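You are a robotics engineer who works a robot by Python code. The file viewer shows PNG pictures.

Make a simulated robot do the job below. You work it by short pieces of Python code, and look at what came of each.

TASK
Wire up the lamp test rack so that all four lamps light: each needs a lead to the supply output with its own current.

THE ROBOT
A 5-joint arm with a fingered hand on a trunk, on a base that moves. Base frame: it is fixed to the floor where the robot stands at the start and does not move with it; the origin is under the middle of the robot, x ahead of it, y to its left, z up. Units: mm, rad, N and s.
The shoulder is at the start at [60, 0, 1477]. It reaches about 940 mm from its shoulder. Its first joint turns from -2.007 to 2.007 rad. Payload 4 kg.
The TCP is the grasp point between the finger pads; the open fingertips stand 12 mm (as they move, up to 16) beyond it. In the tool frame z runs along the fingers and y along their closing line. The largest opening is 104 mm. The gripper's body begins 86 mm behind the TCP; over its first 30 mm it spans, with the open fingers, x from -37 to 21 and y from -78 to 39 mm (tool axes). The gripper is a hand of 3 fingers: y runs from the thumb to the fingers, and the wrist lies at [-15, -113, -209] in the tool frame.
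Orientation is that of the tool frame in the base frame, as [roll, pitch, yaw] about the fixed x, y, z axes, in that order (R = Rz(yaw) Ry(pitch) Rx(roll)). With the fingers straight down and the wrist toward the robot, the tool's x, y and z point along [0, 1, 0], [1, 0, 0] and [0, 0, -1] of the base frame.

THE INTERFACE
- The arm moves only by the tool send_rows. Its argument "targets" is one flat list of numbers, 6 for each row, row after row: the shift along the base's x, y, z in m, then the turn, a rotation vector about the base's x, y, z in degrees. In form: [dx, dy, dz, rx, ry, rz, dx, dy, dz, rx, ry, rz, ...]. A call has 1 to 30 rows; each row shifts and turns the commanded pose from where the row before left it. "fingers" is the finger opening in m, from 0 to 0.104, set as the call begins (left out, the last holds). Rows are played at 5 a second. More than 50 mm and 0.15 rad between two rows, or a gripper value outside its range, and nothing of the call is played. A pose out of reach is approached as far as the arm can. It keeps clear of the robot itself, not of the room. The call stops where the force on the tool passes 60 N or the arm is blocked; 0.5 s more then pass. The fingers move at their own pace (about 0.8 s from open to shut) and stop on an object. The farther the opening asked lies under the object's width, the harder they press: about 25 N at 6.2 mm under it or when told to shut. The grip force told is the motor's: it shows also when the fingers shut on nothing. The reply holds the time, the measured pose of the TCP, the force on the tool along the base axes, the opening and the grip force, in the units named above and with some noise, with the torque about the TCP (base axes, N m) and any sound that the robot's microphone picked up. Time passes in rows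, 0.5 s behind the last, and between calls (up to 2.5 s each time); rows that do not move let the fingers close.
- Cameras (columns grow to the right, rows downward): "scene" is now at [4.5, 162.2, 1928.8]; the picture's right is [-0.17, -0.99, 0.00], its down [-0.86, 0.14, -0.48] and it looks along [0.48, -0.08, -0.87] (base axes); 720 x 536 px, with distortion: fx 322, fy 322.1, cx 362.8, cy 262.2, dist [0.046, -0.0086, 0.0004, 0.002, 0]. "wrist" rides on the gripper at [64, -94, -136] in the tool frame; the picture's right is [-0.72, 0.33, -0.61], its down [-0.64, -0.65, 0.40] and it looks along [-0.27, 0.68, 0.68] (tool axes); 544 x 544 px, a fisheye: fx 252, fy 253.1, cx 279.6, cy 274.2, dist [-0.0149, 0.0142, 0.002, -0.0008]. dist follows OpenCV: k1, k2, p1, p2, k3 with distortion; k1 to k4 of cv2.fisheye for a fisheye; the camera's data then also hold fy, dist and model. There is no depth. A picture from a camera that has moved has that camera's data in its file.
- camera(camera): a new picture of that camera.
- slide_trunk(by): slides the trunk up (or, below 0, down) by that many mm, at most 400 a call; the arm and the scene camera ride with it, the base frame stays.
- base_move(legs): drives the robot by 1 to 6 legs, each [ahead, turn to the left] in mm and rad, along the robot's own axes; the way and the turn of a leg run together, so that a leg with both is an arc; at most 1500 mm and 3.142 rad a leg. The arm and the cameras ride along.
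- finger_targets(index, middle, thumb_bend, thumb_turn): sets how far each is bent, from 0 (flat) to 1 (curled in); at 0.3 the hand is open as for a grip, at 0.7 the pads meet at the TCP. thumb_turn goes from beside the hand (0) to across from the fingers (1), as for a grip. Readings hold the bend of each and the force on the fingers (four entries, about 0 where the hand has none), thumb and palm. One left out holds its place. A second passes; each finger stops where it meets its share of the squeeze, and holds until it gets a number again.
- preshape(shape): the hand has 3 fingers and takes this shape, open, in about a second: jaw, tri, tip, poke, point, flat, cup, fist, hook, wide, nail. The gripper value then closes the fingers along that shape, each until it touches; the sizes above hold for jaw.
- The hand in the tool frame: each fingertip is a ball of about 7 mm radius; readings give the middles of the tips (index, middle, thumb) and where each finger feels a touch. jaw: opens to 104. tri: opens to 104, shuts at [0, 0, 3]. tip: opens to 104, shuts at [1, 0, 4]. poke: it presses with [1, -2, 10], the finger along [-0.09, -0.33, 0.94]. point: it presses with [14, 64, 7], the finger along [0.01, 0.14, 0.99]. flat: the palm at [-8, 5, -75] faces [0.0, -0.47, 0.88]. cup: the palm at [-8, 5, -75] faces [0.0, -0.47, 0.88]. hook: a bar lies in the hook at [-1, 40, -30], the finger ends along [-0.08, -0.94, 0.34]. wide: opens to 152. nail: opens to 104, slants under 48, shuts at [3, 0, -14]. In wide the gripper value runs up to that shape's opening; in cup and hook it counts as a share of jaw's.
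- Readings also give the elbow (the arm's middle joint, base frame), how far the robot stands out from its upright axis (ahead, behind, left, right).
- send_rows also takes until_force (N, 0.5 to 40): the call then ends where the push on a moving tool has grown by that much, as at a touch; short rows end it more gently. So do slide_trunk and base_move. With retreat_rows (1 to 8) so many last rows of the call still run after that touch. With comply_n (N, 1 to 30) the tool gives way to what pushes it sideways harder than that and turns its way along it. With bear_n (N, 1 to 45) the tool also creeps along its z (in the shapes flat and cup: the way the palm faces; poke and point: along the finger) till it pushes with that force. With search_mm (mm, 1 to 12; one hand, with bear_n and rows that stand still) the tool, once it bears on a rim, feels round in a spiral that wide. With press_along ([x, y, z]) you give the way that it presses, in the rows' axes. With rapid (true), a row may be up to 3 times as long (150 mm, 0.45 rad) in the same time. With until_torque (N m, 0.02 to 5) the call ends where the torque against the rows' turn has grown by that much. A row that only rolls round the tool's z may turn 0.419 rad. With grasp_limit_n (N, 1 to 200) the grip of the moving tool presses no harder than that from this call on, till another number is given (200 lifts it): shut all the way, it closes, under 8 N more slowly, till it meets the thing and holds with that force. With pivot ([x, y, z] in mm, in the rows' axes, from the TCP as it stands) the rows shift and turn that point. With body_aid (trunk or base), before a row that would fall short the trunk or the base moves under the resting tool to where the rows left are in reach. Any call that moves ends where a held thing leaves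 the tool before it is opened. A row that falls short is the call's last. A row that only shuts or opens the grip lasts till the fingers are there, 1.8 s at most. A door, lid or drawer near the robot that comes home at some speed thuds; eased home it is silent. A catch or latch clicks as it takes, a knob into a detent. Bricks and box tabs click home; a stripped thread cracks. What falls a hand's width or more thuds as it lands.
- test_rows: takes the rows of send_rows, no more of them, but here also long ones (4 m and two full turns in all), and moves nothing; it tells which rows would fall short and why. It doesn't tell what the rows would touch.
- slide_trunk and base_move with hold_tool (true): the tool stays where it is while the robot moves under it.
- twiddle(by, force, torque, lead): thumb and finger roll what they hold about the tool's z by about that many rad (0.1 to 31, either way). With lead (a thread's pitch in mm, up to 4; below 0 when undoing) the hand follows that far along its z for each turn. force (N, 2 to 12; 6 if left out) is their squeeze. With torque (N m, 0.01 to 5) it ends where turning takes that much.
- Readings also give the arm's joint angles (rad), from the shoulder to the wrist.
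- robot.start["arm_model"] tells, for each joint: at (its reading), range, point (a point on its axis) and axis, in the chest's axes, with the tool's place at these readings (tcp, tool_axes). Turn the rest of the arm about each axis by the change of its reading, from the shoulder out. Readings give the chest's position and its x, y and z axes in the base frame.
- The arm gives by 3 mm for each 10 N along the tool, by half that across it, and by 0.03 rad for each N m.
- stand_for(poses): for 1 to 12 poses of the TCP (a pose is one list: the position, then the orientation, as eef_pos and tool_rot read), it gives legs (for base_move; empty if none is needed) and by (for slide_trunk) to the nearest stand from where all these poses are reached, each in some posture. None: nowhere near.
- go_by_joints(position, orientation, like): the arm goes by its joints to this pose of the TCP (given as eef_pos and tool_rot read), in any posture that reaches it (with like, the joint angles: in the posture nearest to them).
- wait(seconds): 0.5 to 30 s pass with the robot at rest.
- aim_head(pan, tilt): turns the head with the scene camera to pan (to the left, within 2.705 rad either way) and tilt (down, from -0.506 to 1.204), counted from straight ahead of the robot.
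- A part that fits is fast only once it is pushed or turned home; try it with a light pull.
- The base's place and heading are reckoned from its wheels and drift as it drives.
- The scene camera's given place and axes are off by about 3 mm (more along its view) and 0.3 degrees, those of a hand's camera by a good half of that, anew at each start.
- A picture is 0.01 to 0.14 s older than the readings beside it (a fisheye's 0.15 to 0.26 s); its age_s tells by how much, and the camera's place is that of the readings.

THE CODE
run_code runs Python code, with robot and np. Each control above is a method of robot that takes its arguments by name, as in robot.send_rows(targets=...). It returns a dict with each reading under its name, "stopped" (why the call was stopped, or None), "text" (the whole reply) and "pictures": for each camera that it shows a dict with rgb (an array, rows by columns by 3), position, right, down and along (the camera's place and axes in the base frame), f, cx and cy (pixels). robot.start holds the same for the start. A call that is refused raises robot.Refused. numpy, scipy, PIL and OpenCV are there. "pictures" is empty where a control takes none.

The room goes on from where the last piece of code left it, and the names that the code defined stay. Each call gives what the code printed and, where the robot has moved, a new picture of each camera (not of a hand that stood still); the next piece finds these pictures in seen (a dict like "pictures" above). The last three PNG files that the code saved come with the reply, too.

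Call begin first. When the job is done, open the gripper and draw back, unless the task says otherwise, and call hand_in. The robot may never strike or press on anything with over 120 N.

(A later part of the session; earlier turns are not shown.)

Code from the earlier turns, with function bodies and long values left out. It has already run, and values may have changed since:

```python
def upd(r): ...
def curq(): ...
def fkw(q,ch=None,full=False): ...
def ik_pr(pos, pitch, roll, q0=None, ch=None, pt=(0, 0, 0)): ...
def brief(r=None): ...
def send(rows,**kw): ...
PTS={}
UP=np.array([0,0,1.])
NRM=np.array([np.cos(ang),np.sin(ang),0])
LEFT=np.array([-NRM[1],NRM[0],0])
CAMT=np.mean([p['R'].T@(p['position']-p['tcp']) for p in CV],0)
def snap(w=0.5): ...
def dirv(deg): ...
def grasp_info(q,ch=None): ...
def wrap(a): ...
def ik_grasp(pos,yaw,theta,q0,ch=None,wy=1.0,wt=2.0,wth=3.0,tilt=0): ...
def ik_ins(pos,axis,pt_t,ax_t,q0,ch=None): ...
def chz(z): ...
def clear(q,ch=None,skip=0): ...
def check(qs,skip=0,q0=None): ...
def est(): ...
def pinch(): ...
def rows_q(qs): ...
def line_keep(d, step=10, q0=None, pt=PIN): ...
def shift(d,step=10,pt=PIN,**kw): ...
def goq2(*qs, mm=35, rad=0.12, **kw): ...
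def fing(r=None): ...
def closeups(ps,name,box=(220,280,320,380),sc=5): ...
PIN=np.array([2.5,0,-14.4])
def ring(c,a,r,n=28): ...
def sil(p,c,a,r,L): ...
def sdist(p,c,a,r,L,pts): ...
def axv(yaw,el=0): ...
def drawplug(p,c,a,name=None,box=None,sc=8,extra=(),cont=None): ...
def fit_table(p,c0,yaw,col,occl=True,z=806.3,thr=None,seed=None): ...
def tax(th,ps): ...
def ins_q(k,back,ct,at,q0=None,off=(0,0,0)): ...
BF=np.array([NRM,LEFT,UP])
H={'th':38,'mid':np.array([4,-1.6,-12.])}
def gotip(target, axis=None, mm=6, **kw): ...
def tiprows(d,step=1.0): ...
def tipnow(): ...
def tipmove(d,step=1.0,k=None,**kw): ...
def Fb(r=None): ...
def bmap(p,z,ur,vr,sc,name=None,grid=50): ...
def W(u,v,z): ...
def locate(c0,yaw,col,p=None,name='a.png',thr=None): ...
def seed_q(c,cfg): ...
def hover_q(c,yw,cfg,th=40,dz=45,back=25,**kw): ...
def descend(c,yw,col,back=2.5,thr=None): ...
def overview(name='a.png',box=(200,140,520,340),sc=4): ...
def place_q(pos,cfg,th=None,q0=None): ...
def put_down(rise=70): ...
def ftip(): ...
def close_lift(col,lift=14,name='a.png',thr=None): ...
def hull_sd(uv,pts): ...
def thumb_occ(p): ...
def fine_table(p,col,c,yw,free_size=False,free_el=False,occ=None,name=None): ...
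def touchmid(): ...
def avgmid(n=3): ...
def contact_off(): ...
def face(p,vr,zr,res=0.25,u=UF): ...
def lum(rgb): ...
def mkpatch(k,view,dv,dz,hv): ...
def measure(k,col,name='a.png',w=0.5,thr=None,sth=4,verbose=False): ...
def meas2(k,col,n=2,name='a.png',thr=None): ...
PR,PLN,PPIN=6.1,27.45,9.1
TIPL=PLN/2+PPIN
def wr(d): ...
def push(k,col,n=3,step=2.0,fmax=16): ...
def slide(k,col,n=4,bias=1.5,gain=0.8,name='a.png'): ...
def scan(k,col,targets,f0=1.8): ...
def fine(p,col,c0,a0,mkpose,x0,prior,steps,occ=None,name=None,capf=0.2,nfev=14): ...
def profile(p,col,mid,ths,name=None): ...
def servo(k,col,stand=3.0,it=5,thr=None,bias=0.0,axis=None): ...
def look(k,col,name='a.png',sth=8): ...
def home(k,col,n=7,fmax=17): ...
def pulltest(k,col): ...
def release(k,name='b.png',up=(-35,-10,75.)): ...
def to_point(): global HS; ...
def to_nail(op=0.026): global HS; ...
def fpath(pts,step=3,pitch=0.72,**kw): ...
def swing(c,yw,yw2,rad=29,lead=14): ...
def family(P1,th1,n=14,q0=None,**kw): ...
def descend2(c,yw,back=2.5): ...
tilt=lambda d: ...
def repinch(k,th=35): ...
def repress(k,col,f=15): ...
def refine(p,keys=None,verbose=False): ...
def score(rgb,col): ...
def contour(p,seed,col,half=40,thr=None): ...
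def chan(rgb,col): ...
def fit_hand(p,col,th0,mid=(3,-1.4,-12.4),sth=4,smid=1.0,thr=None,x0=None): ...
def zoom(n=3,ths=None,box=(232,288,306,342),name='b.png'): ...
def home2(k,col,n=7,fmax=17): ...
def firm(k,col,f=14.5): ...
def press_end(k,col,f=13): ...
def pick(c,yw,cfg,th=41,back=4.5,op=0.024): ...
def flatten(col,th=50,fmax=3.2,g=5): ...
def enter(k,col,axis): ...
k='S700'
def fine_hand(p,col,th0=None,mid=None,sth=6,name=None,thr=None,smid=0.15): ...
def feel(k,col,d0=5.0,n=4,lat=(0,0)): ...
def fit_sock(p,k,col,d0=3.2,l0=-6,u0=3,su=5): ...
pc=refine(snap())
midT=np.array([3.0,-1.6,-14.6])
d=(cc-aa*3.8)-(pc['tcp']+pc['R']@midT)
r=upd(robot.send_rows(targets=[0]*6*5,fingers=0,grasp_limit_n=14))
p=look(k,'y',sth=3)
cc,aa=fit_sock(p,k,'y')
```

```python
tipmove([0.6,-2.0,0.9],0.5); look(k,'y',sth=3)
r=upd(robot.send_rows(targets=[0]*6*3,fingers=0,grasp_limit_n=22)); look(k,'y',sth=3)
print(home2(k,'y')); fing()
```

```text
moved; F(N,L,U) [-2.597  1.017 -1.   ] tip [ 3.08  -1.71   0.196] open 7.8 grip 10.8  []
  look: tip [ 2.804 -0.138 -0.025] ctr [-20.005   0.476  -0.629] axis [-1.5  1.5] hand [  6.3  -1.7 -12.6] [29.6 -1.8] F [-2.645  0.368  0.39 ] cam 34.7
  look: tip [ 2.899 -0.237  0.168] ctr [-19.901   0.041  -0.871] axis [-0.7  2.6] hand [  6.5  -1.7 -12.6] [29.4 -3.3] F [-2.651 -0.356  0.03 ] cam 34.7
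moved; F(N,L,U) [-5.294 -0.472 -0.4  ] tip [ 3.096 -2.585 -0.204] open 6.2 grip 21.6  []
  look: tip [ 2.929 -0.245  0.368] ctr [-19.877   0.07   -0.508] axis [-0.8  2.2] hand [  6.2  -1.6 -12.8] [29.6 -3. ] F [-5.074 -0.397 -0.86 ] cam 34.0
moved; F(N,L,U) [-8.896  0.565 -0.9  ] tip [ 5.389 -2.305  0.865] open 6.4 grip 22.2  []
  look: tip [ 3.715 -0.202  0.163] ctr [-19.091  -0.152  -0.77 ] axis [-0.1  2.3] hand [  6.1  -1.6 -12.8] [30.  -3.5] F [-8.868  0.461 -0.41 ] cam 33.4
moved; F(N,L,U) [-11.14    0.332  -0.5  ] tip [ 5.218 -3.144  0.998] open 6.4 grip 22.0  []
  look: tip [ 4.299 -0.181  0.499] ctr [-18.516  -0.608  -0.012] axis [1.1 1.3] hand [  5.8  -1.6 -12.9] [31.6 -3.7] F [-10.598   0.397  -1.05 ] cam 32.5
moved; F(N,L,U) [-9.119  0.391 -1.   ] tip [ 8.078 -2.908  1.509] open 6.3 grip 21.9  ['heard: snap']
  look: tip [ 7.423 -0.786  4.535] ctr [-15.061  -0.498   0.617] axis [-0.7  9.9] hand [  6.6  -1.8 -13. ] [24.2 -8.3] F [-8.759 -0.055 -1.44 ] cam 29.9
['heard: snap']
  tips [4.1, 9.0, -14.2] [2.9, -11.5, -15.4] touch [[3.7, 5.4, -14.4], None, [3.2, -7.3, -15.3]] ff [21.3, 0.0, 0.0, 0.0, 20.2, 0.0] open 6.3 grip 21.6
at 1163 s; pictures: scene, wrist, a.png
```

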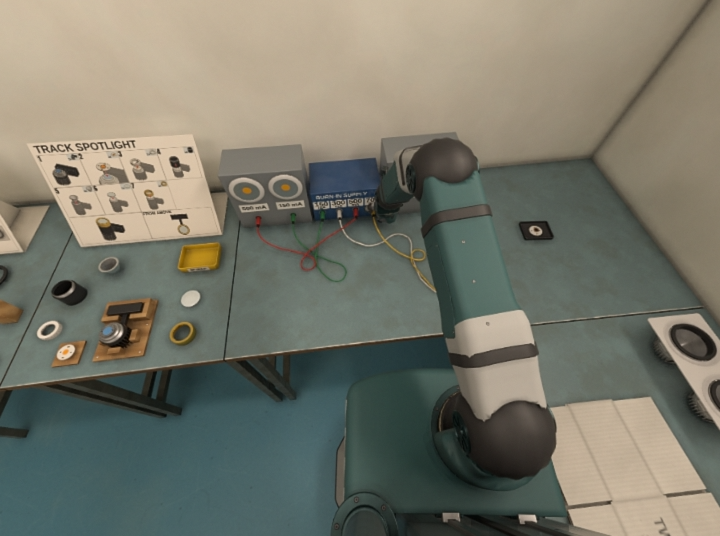

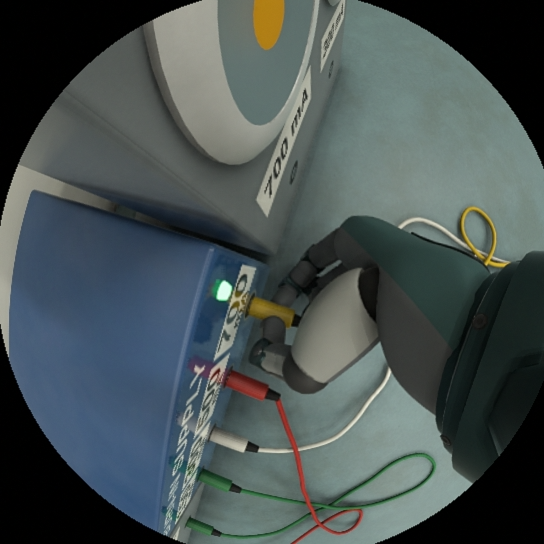

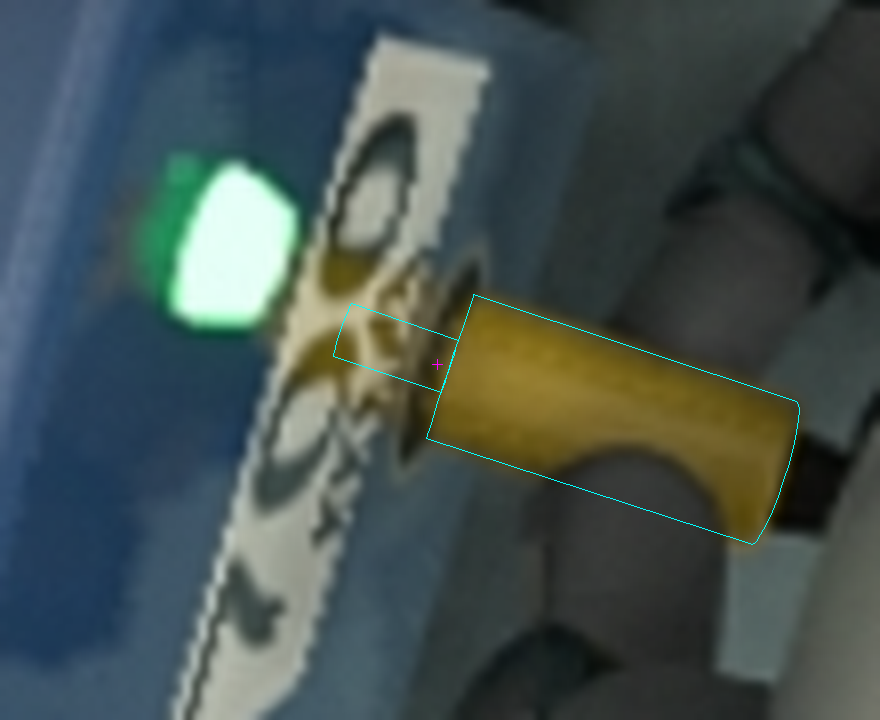

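```python
firm(k,'y',13); pulltest(k,'y'); press_end(k,'y',12); release(k,up=(-25,-5,45.)); upd(robot.send_rows(targets=[0]*12,fingers=0.026)); s_=overview('c.png',box=(280,140,560,340),sc=4)
```

```text
moved; F(N,L,U) [-11.382  -0.848  -0.6  ] tip [10.385 -2.29   0.894] open 6.3 grip 21.7  []
  look: tip [ 8.758 -0.819  4.322] ctr [-13.693  -0.208   0.248] axis [-1.5 10.3] hand [  6.6  -1.8 -13.1] [23.4 -8. ] F [-10.972  -0.535  -0.86 ] cam 28.4
moved; F(N,L,U) [-15.04    1.405   0.   ] tip [10.21  -2.521  1.705] open 6.4 grip 22.1  []
  look: tip [ 8.834 -0.625  3.974] ctr [-13.681  -0.555   0.224] axis [-0.2  9.5] hand [  5.9  -1.8 -13.2] [24.9 -8.4] F [-15.281   2.33    0.64 ] cam 27.7
pull [ 2.378 -0.83  -0.52 ]
  look: tip [ 8.701 -0.776  2.727] ctr [-14.003   0.647   0.852] axis [-3.6  4.7] hand [  7.7  -1.6 -12.3] [25.9 -2.6] F [ 2.498 -0.421 -0.3  ] cam 30.0
rest [-0.64  -0.296 -0.38 ]
  look: tip [ 8.86 -0.54  3.08] ctr [-13.722  -0.509  -0.244] axis [-0.1  8.4] hand [  4.6  -1.7 -13.7] [25.8 -7.8] F [-15.791   1.606   1.51 ] cam 26.4
  look: tip [ 8.869 -0.823  4.228] ctr [-13.705   0.258   1.034] axis [-2.7  8. ] hand [  7.1  -1.3 -13.1] [24.2 -5.5] F [-1.9   -2.229 -1.57 ] cam 29.0
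  tips [2.2, 18.1, -13.9] [2.8, -18.6, -15.0] touch [None, [-11.5, 3.2, -24.0], None] ff [0.0, 3.1, 0.0, 0.0, 0.1, 0.0] open 21.5 grip 0.0
t 1194.9 pos [692.7, 129.2, 861.9] q [-0.161  0.96   1.607  0.155  2.011] F [0.1, -0.4, -1.2] open 21.3 grip 0.0  
t 1197.3 pos [667.1, 121.8, 905.0] q [-0.157  0.812  1.751  0.161  2.007] F [-0.1, -0.2, 0.5] open 21.3 grip 0.1
at 1199 s; pictures: scene, wrist, a.png, b.png, c.png
```

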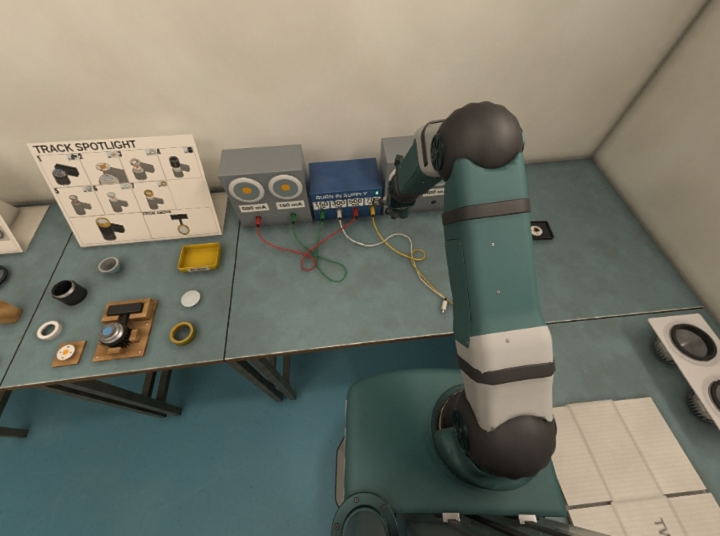

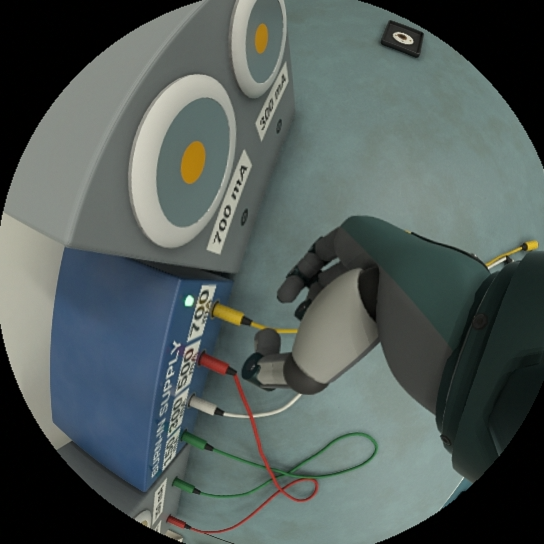

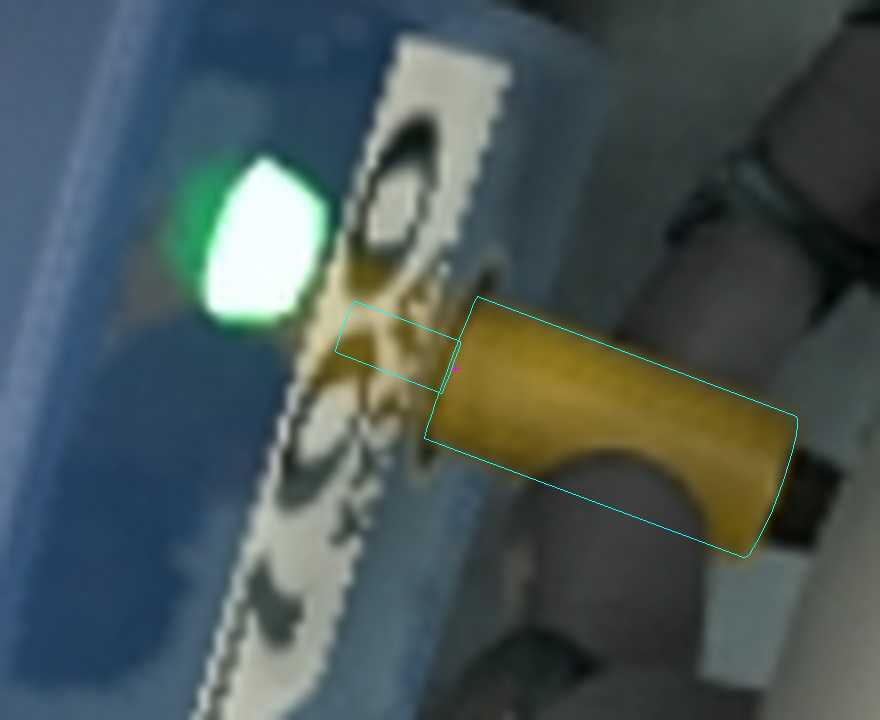

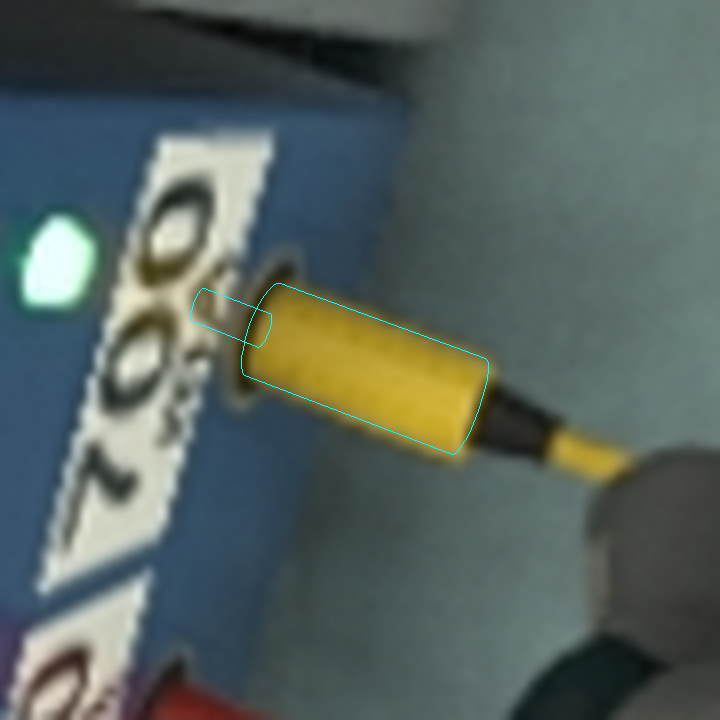

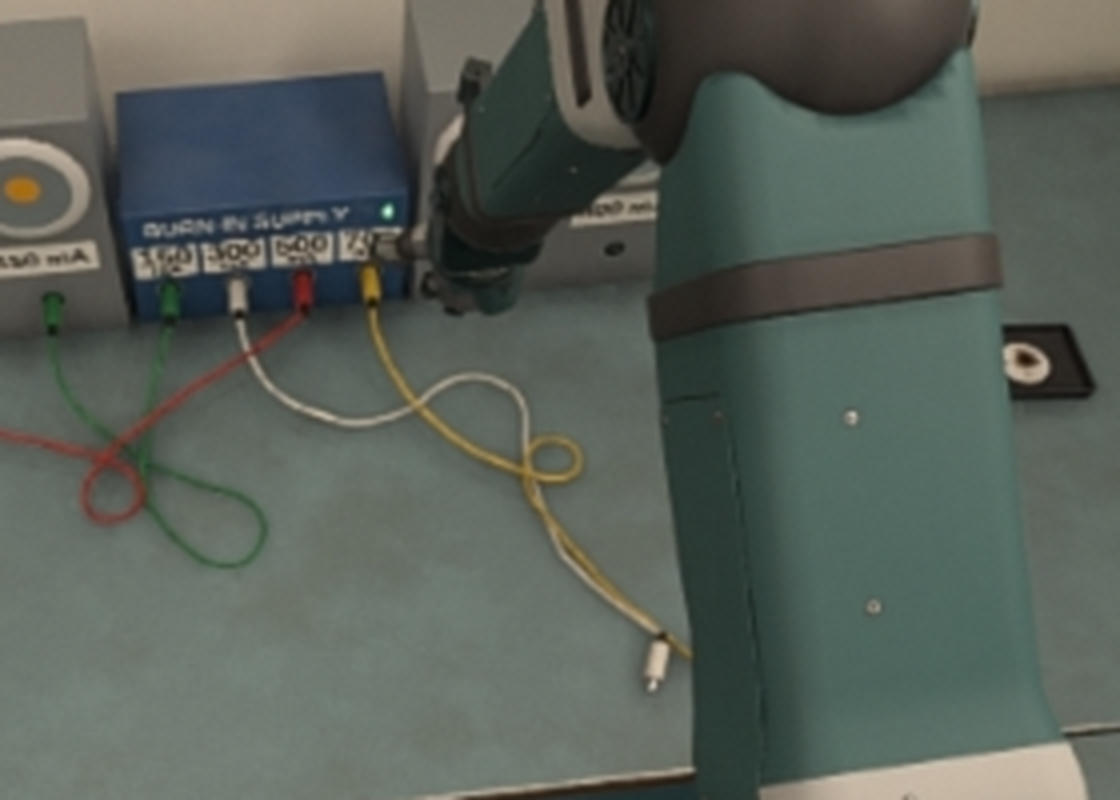

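```python
qa,e=ik_pr(np.array([540,-20,950.]),0.1,0.8,curq(),pt=PIN); qb,e=ik_pr(np.array([480,-150,930.]),-0.3,-1.0,qa,pt=PIN)
qc,e=ik_grasp(np.array([440,-130,890.]),-140,38,np.array([0.3,1.2,1.1,1.7,-2.2]),wy=0,wt=6); print(qc,grasp_info(qc)); check([qa,qb,qc]); goq2(qa,qb,qc,mm=30,rad=0.13); brief()
p=snap(); bmap(p,805,(310,470),(-240,-60),5,'a.png',grid=20); s_=overview('c.png',box=(340,200,520,340),sc=6)
```

```text
[ 0.247  1.138  1.334  1.559 -2.227] {'yaw': np.float64(-143.39152169463037), 'theta': np.float64(38.00000000000002), 'ytilt': np.float64(-1.2727639576691297e-16)}
clear bench 78 (5) rack 51 (0)
t 1206.0 pos [437.2, -133.3, 879.0] q [ 0.246  1.14   1.326  1.567 -2.229] F [0.2, -0.6, -1.1] open 26.1 grip 0.1
at 1206 s; pictures: scene, wrist, a.png, c.png
```

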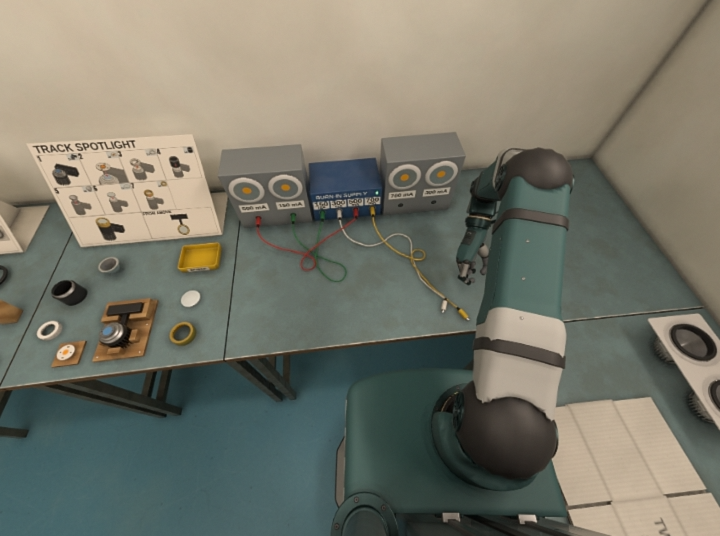

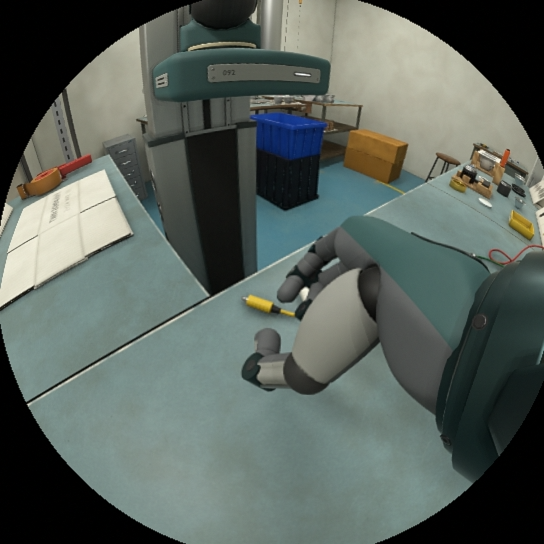

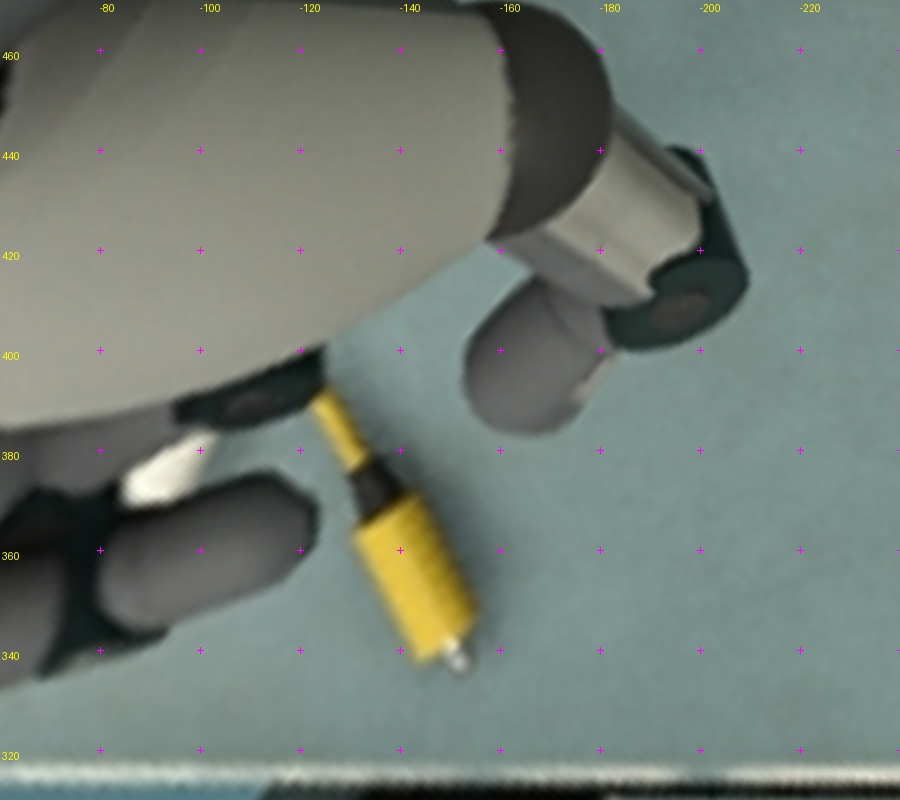

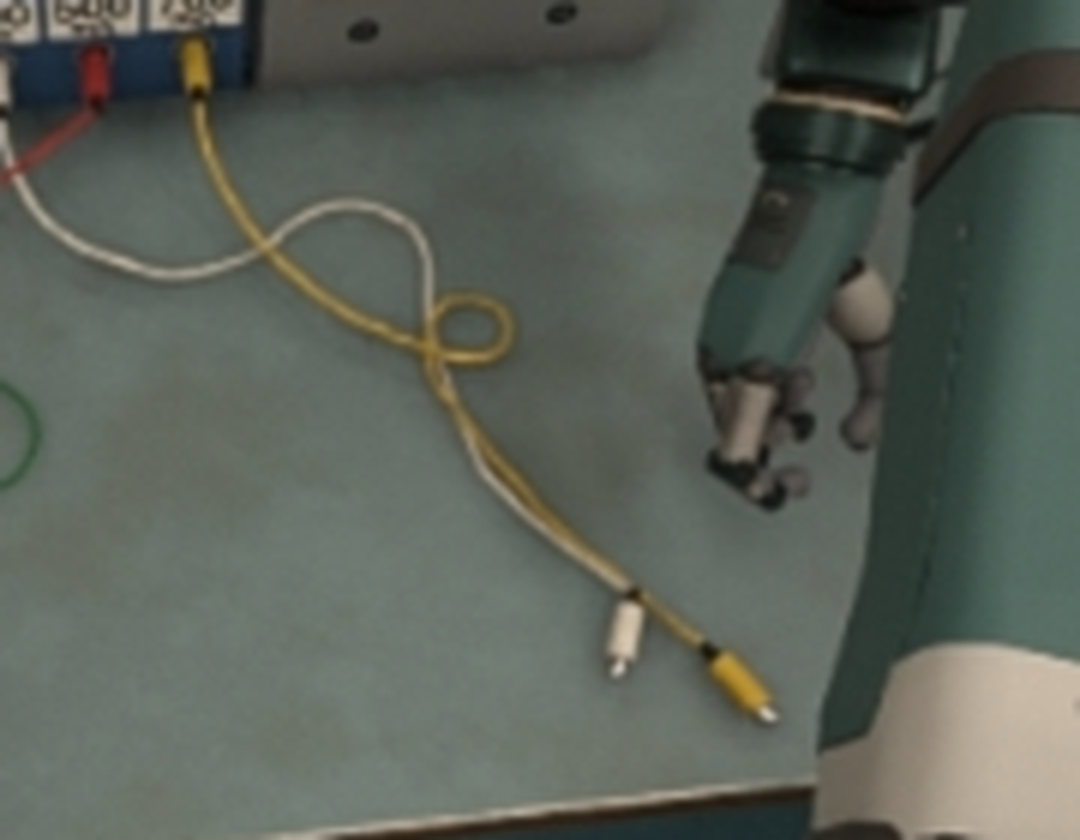

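```python
c,yw=locate(W(355,-143,806.3),-146,'y',p,None)
q=hover_q(c,yw,-1,th=41,dz=26,back=20,wth=8); check([q]); goq2(q,mm=12); p=snap(); c,yw=locate(c,yw,'y',p,'b.png')
def pick2(c,yw,th=41,back=4.5,op=0.022,g=10):
    upd(robot.send_rows(targets=[0]*12,fingers=op)); upd(robot.finger_targets(middle=1.0))
    q,e=ik_grasp(c-axv(np.radians(yw))*back+UP*22,yw,th,curq(),wt=6,wth=8); print(q,{a:round(float(b),1) for a,b in grasp_info(q).items()}); check([q]); goq2(q,mm=8)
    descend2(c,yw,back=back)
    r=upd(robot.send_rows(targets=[0]*6*3,bear_n=3,press_along=[0,0,-1])); pa=snap(0); fing(); print(r['bend'])
    r=upd(robot.send_rows(targets=[0]*6*5,fingers=0,grasp_limit_n=g,bear_n=3,press_along=[0,0,-1])); brief(); fing(); print(r['bend'])
    pb=snap(); print(pinch())
    r=shift([0,0,10],3); fing(); print(avgmid(3)); pc=snap(0)
    closeups([pa,pb,pc],'a.png',box=(220,260,330,370),sc=4); return pc
p=pick2(c,yw,th=41,back=2.5); o=profile(p,'y',H['mid'],range(19,45,3))
```

```text
plug [ 371.351 -100.441  806.3  ] bench [ 356.714 -144.031  806.3  ] yaw -145.7
grasp q [ 0.167  1.19   1.502  1.373 -2.174] {'yaw': -140.7, 'theta': 41.0, 'ytilt': -0.1}
clear bench 21 (5) rack 82 (15)
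plug [ 371.352 -100.99   806.3  ] bench [ 356.649 -144.576  806.3  ] yaw -145.6
[ 0.206  1.183  1.543  1.339 -2.175] {'yaw': -142.9, 'theta': 41.0, 'ytilt': -0.0}
clear bench 17 (5) rack 121 (15)
corr [-0.466 -0.071  0.   ] {'yaw': np.float64(-142.8982430217986), 'theta': np.float64(41.03137975124028), 'ytilt': np.float64(0.17050169800161727)}
t 1214.8 pos [369.1, -103.3, 796.0] q [ 0.206  1.237  1.503  1.328 -2.178] F [-0.2, -0.5, 1.3] open 21.8 grip 0.7 STOP: stopped in row 6: the force on the tool changed by as much as was asked; the commanded pose now lies on the row's line, as far along as the tool got
  tips [2.5, 17.2, -13.9] [2.2, -19.4, -14.5] touch [[-3.0, 21.1, -8.2], None, None] ff [1.8, 0.0, 0.1, 0.0, 0.0, 0.0] open 21.8 grip 0.7
pinch [374.19  -99.171 808.562]
  tips [2.5, 17.2, -13.9] [2.2, -19.4, -14.5] touch [[-2.7, 20.9, -7.9], None, [-1.7, -21.0, -7.1]] ff [2.5, 0.0, 0.0, 0.1, 0.5, 0.1] open 21.8 grip 2.0
[0.72, 1.0, 0.5, 1.0]
t 1217.0 pos [368.0, -101.9, 794.9] q [ 0.206  1.239  1.501  1.328 -2.178] F [-0.32, 0.38, 1.87] open 8.5 grip 4.5  
  tips [3.6, 10.0, -14.2] [3.6, -13.4, -14.6] touch [[1.9, 6.7, -13.2], None, [2.7, -8.7, -15.4]] ff [6.4, 0.0, 0.1, 0.0, 4.8, 0.0] open 8.5 grip 4.5
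[0.75, 0.97, 0.5, 1.0]
[373.685 -98.513 807.606]
  tips [3.6, 10.0, -14.2] [3.6, -13.4, -14.6] touch [[2.7, 5.6, -13.5], None, [3.6, -6.9, -15.1]] ff [4.5, 0.0, 0.0, 0.0, 4.5, 0.0] open 8.7 grip 4.7
[  2.7    -0.917 -14.35 ]
 th 19 psi -9.3 scale 1.004 cost 27.4
 th 22 psi -7.1 scale 1.011 cost 23.0
 th 25 psi -4.9 scale 1.009 cost 30.8
 th 28 psi -2.7 scale 1.012 cost 50.8
 th 31 psi -0.5 scale 1.019 cost 77.9
 th 34 psi 1.7 scale 1.024 cost 110.7
 th 37 psi 3.9 scale 1.035 cost 149.1
 th 40 psi 5.1 scale 1.042 cost 205.3
 th 43 psi 6.0 scale 1.052 cost 266.9
at 1220 s; pictures: scene, wrist, b.png, a.png
```

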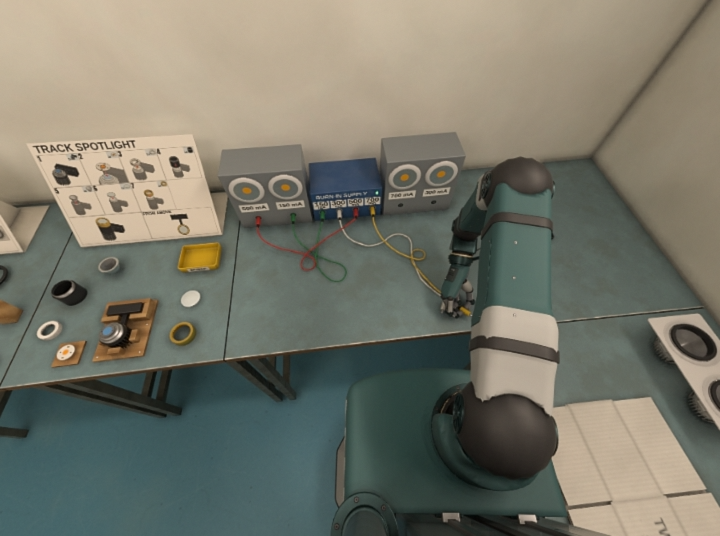

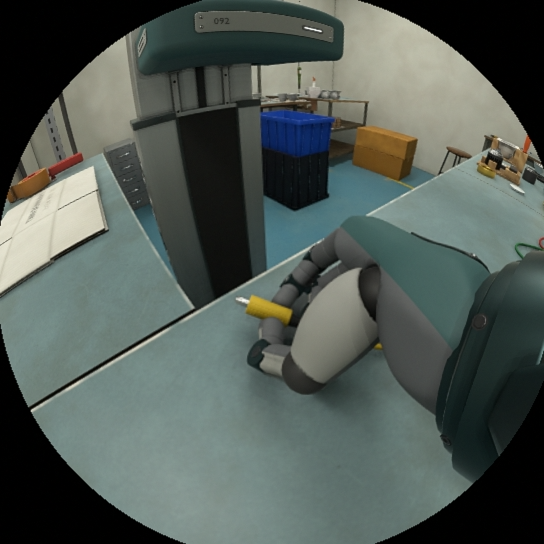

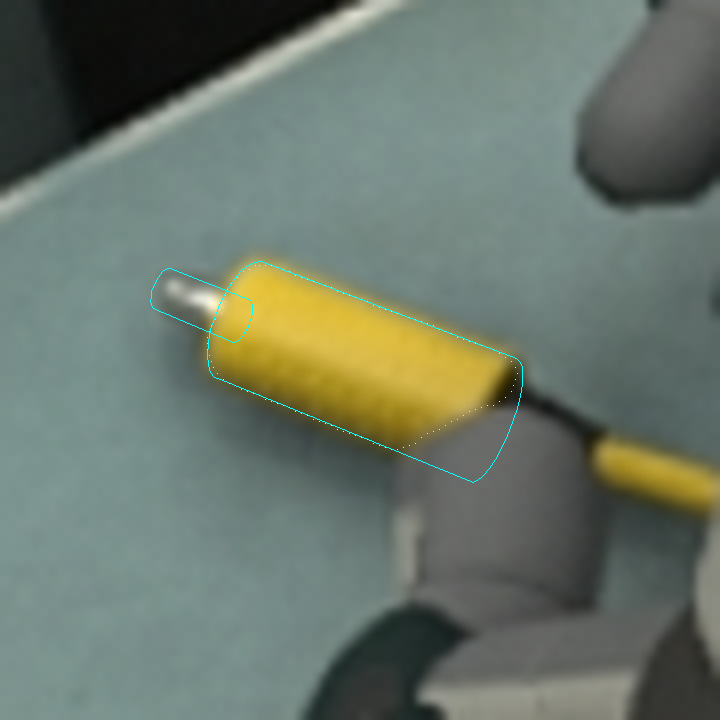

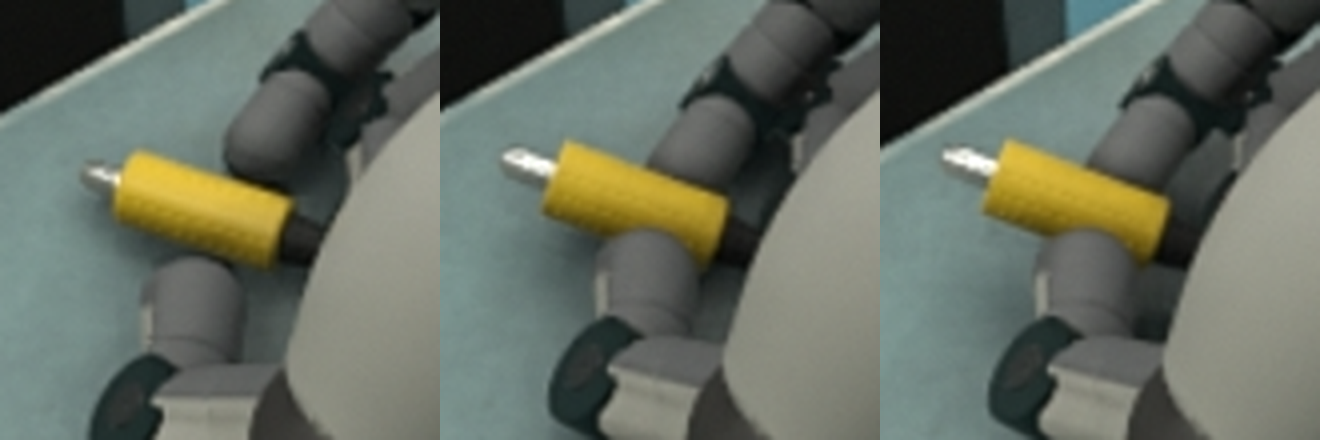

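```python
q,e=ik_grasp(pinch(),0,50,curq(),wy=0,wt=6); print(q,grasp_info(q),clear(q,skip=6))
p=flatten('y',th=50,fmax=3.0)
```

```text
[ 0.203  1.298  1.405  1.47  -2.038] {'yaw': np.float64(-147.1273511703297), 'theta': np.float64(50.00000000000002), 'ytilt': np.float64(-4.4931985474069e-14)} ((np.float64(9.6988307957821), '9'), (np.float64(122.22622951410983), '15'))
[372.994 -98.425 815.642] [ 0.11  -0.174  0.01 ]
[374.481 -99.393 813.729] [-0.167 -0.131 -0.13 ] [[2.9, 4.4, -13.5], None, [3.8, -7.4, -15.4]]
[373.811 -99.515 812.932] [-0.126 -0.206 -0.19 ] [[2.8, 5.1, -13.8], None, [4.1, -7.0, -14.9]]
[373.742 -98.403 810.59 ] [-0.028 -0.067 -0.11 ] [[2.9, 4.5, -13.7], None, [3.7, -7.5, -14.9]]
[373.727 -98.396 810.617] [-0.168  0.03  -0.2  ] [[3.0, 4.7, -13.8], None, [3.0, -6.8, -15.2]]
[ 373.502 -100.143  809.245] [0.086 0.463 1.73 ] [[3.2, 4.8, -14.1], [-18.4, 27.9, -24.7], [3.1, -6.7, -15.1]]
[373.532 -99.984 807.995] [-0.552  1.104  4.66 ] [[3.5, 5.6, -13.9], [-16.4, 25.6, -24.9], [2.4, -8.0, -13.7]]
  tips [2.8, 10.0, -14.2] [3.4, -13.2, -15.7] touch [[3.4, 5.4, -14.4], [-16.2, 26.2, -26.0], [2.8, -7.7, -13.6]] ff [5.1, 2.4, 0.0, 0.0, 5.4, 0.0] open 8.1 grip 4.7
  tips [4.7, 9.9, -12.8] [2.8, -13.6, -14.8] touch [[2.6, 5.1, -13.9], None, [2.7, -7.4, -13.7]] ff [6.0, 0.0, 0.1, 0.0, 6.0, 0.0] open 6.2 grip 5.7
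[  3.133  -1.55  -13.417]
 th 19 psi -13.6 scale 1.004 cost 68.9
 th 22 psi -11.7 scale 1.006 cost 50.1
 th 25 psi -9.6 scale 1.009 cost 51.7
 th 28 psi -7.4 scale 1.009 cost 65.2
 th 31 psi -5.3 scale 1.013 cost 87.8
 th 34 psi -3.0 scale 1.019 cost 112.8
 th 37 psi -0.9 scale 1.026 cost 141.9
 th 40 psi 1.2 scale 1.037 cost 184.9
 th 43 psi 2.7 scale 1.049 cost 240.3
at 1238 s; pictures: scene, wrist, a.png
```

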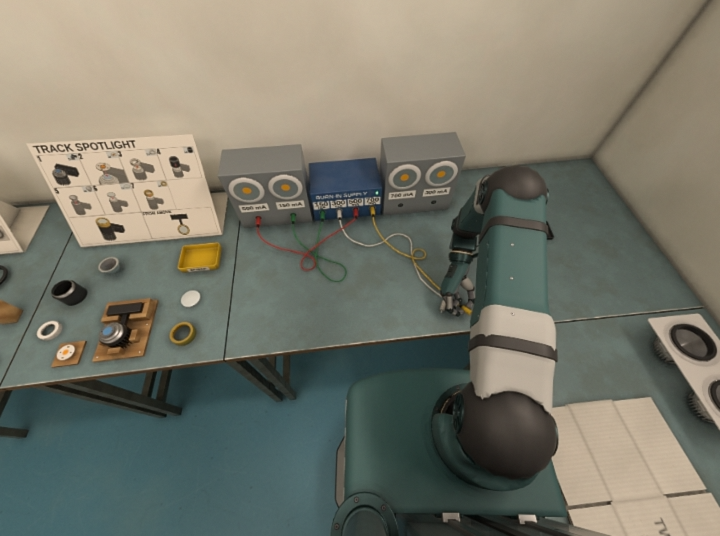

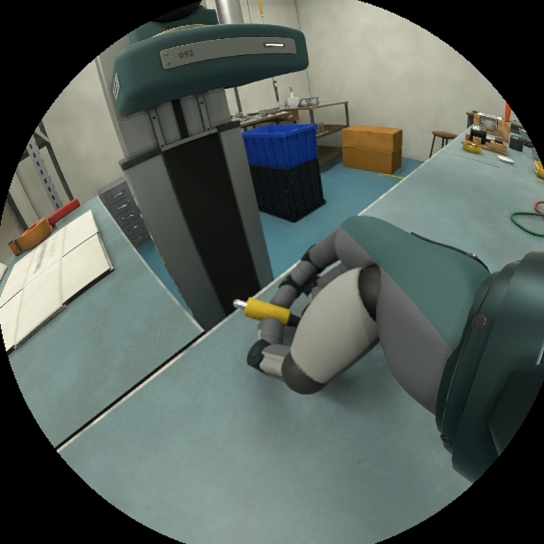

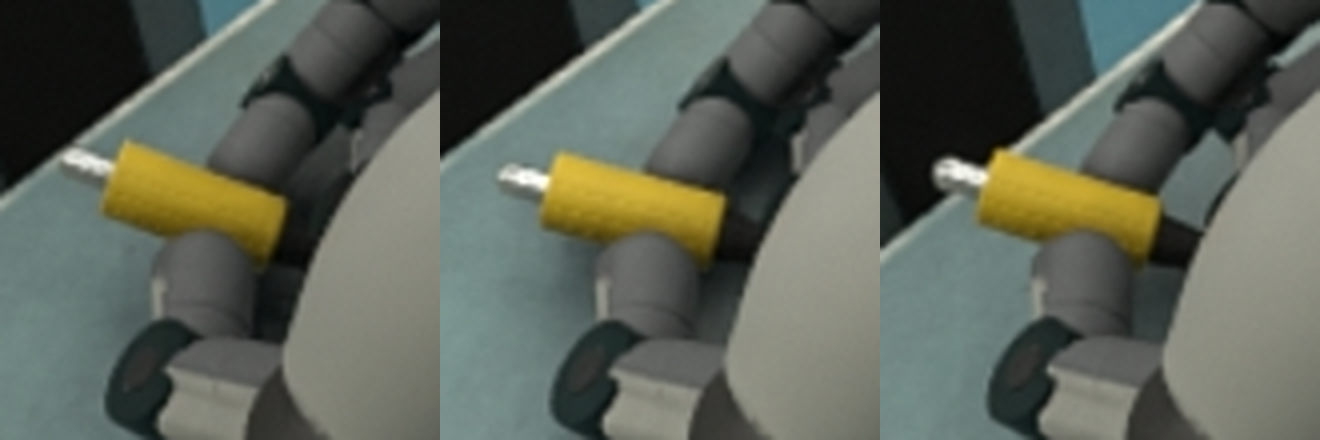

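```python
H['th']=25; H['lock']=None; ct,at,an,e=fine_hand(p,'y',sth=2); H.update(ct=ct,at=at); print(ct,an,(ct-PIN)@at)
k='L700'; H['k']=k
r=shift([20,-15,70],14); fing()
qs=[]; q=curq()
for pos,pit,rol in (((450,-150,935),-0.55,-1.8),((490,-130,950),-0.25,-1.0),((520,-90,950),0.0,-0.1),((545,-30,945),0.2,0.9)):
    q,e=ik_pr(np.array(pos,float),pit,rol,q,pt=PIN); qs.append(q)
def ins_t(k,back,axis,q0,off=(0,0,0)):
    q,e=ik_ins(PTS[k]-NRM*back+np.array(off,float),axis,H['ct']+H['at']*TIPL,H['at'],q0); return q
ra=BF.T@np.r_[0,-0.05,1.0]; ra/=np.linalg.norm(ra)
qi=ins_t(k,0,tilt(9),np.array([-0.05,1.1,1.5,0.2,1.9])); print(qi,clear(qi,skip=2)); P_,R_=fkw(qi); print('cam',BF@(P_+R_@CAMT-PTS[k]))
q5=ins_t(k,55,tilt(9),qi,off=(0,0,30)); check(qs+[q5])
goq2(*qs,mm=22,rad=0.11); fing(); s_=overview('b.png',box=(280,140,560,340),sc=4)
```

```text
[  8.821  -2.867 -10.796] [ 23.84 -10.37] 7.636212609985252
  tips [4.7, 9.9, -12.8] [2.8, -13.6, -14.8] touch [[2.8, 5.4, -12.2], None, [3.2, -8.1, -13.9]] ff [5.9, 0.0, 0.0, 0.0, 6.0, 0.0] open 6.2 grip 5.1
[-0.048  1.059  1.491  0.224  1.909] ((np.float64(16.711077009979135), '3'), (np.float64(3.7124018715688862), '16'))
cam [-31.543 -20.459 158.897]
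clear bench 47 (3) rack 59 (16)
  tips [3.2, 9.7, -13.9] [3.8, -14.3, -14.2] touch [[3.7, 4.6, -13.4], None, [3.7, -7.9, -13.5]] ff [5.8, 0.1, 0.0, 0.0, 5.6, 0.0] open 6.6 grip 5.7
at 1247 s; pictures: scene, wrist, b.png
```

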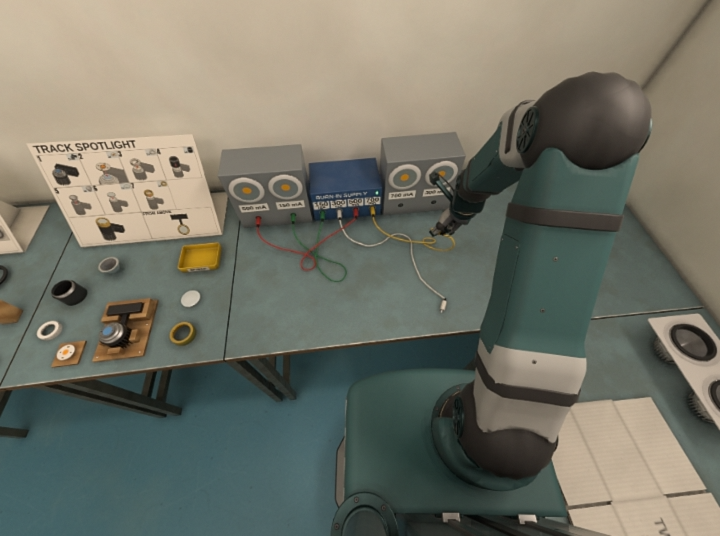

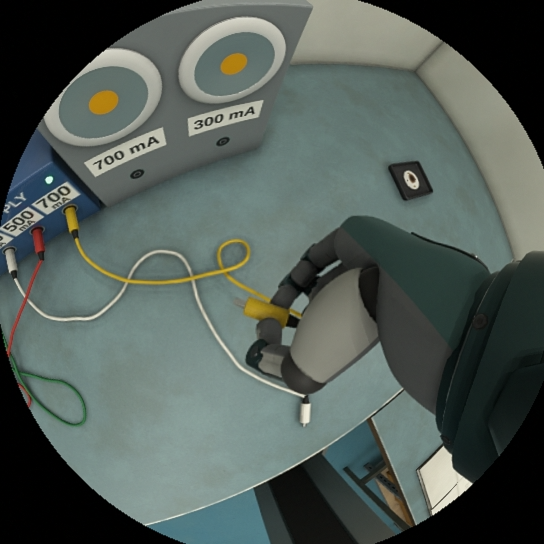

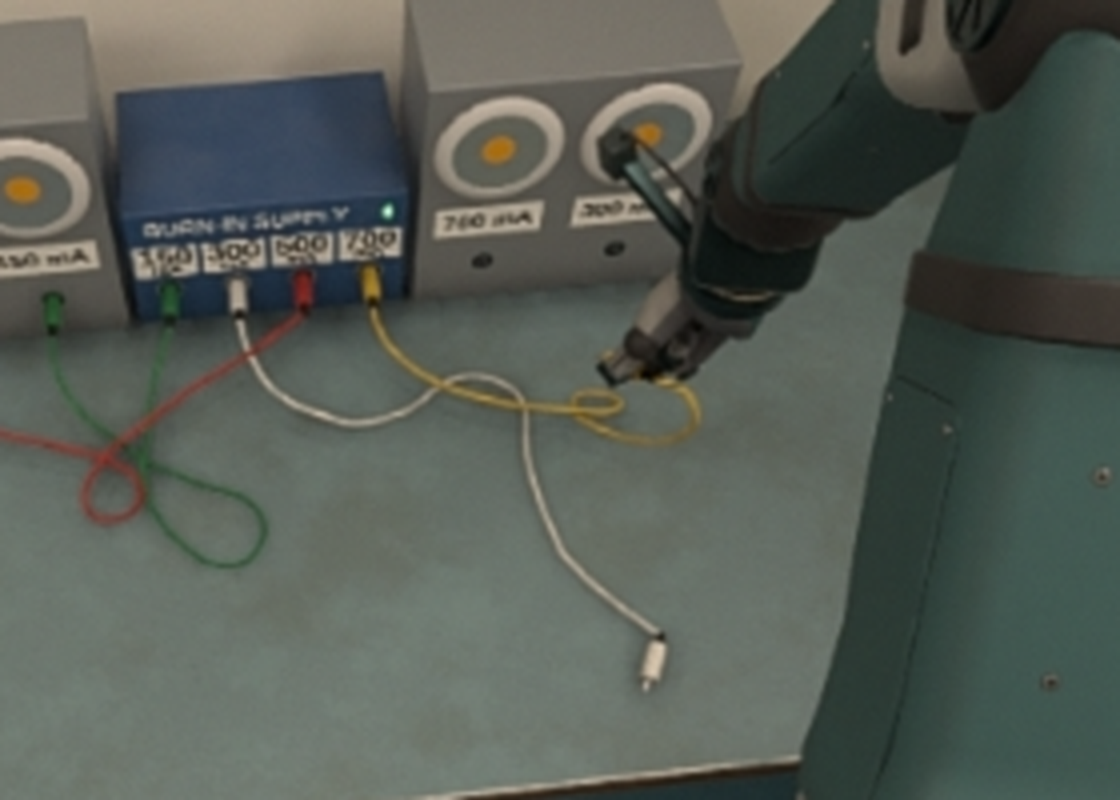

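```python
print(curq(),q5,BF@ra); check([q5])
r=goq2(q5,mm=20,rad=0.08); brief()
upd(robot.send_rows(targets=[0]*12,fingers=0.0,grasp_limit_n=22)); fing()
print(avgmid())
p=measure(k,'y'); out=profile(p,'y',H['mid'],range(19,33,2))
```

```text
[0.124 0.588 1.977 0.375 0.901] [-0.041  0.889  1.758  0.125  1.902] [-0.    -0.05   0.999]
clear bench 47 (3) rack 59 (16)
t 1249.6 pos [652.2, 51.0, 858.4] q [-0.038  0.887  1.768  0.117  1.901] F [-0.7, 0.3, 0.0] open 6.8 grip 5.5  
  tips [3.4, 9.1, -13.1] [2.8, -13.2, -15.2] touch [[3.5, 5.0, -13.9], None, [3.3, -7.9, -14.2]] ff [8.8, 0.0, 0.1, 0.0, 8.8, 0.0] open 5.9 grip 10.0
[  2.833  -1.433 -14.583]
hand [  8.979  -3.216 -11.65 ] [ 23.514 -11.646] 79.5 | tip-sock [-57.361   0.641  30.618] | sockdet [0. 0. 0.] 0.95 | axis L,U [ 0.511 10.003] | cam-face 90.6
 th 19 psi -14.6 scale 0.996 cost 106.3
 th 21 psi -13.4 scale 0.999 cost 90.3
 th 23 psi -12.0 scale 1.003 cost 84.7
 th 25 psi -10.5 scale 1.005 cost 82.1
 th 27 psi -9.1 scale 1.005 cost 69.7
 th 29 psi -7.7 scale 1.008 cost 61.4
 th 31 psi -6.3 scale 1.011 cost 58.9
at 1252 s; pictures: scene, wrist, a.png
```

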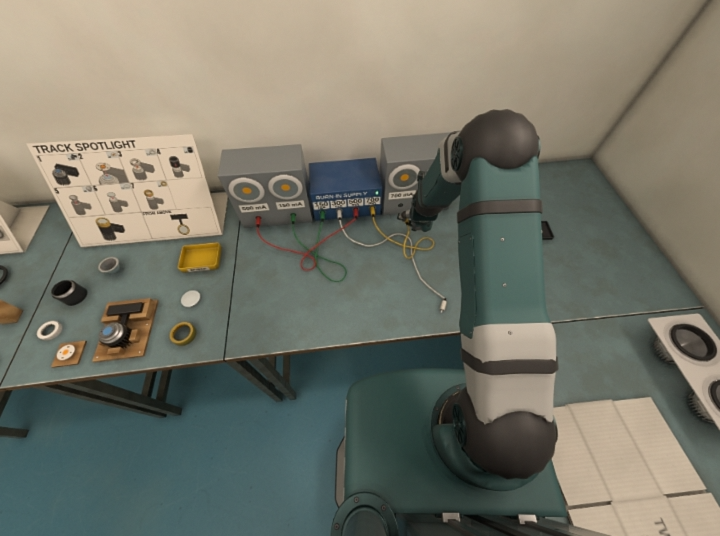

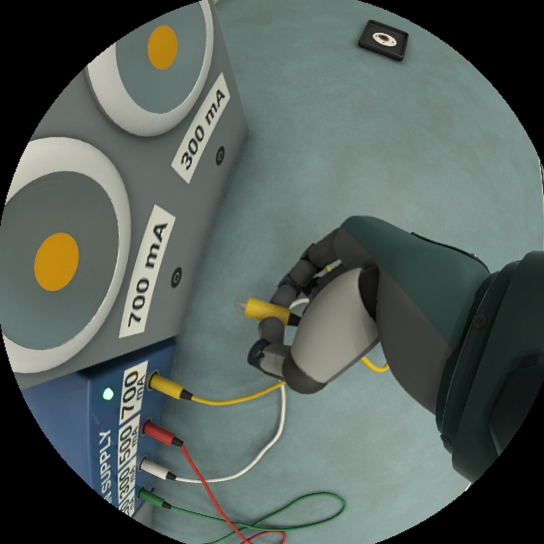

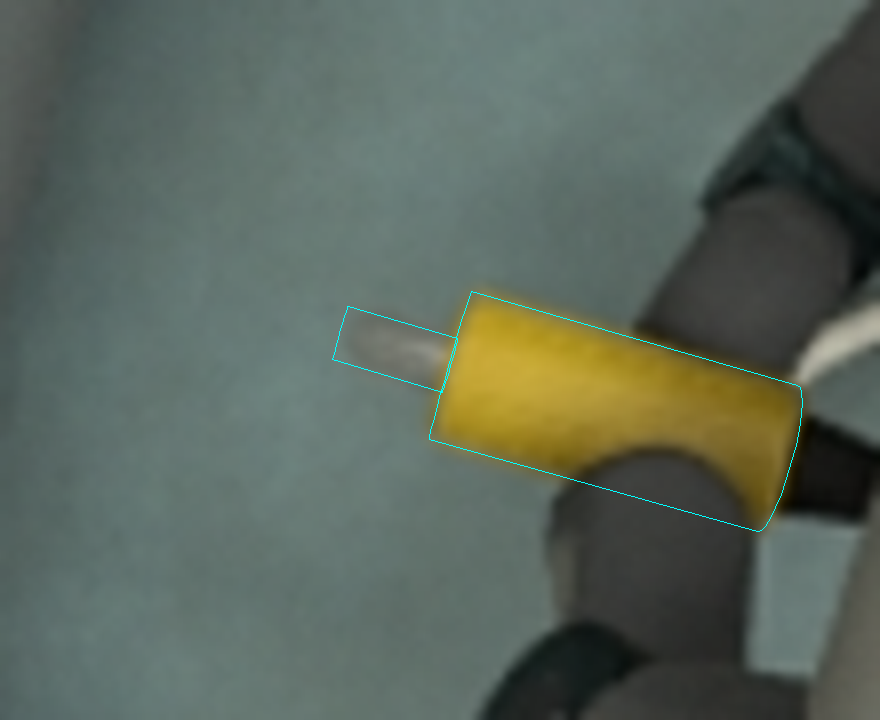

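```python
for i in range(2):
    p=refine(snap()); out=profile(p,'y',H['mid'],range(23,42,2)); print()
fing()
```

```text
th 23 psi -12.8 scale 1.004 cost 70.5
 th 25 psi -11.3 scale 1.008 cost 70.2
 th 27 psi -9.9 scale 1.007 cost 60.4
 th 29 psi -8.5 scale 1.009 cost 56.3
 th 31 psi -7.1 scale 1.012 cost 57.6
 th 33 psi -5.7 scale 1.017 cost 64.4
 th 35 psi -4.3 scale 1.022 cost 74.6
 th 37 psi -2.8 scale 1.028 cost 90.7
 th 39 psi -1.4 scale 1.036 cost 111.3
 th 41 psi -0.0 scale 1.047 cost 134.8

 th 23 psi -12.8 scale 1.005 cost 75.1
 th 25 psi -11.4 scale 1.009 cost 74.7
 th 27 psi -9.9 scale 1.007 cost 64.3
 th 29 psi -8.6 scale 1.010 cost 59.2
 th 31 psi -7.2 scale 1.013 cost 59.6
 th 33 psi -5.7 scale 1.018 cost 65.3
 th 35 psi -4.3 scale 1.022 cost 74.8
 th 37 psi -2.9 scale 1.029 cost 90.5
 th 39 psi -1.5 scale 1.037 cost 110.5
 th 41 psi -0.1 scale 1.047 cost 133.1

  tips [5.1, 8.7, -13.2] [2.8, -13.2, -15.2] touch [[3.8, 5.4, -14.1], None, [3.9, -8.0, -14.3]] ff [9.8, 0.0, 0.0, 0.0, 9.6, 0.1] open 6.2 grip 9.9
at 1253 s; pictures: scene, wrist
```

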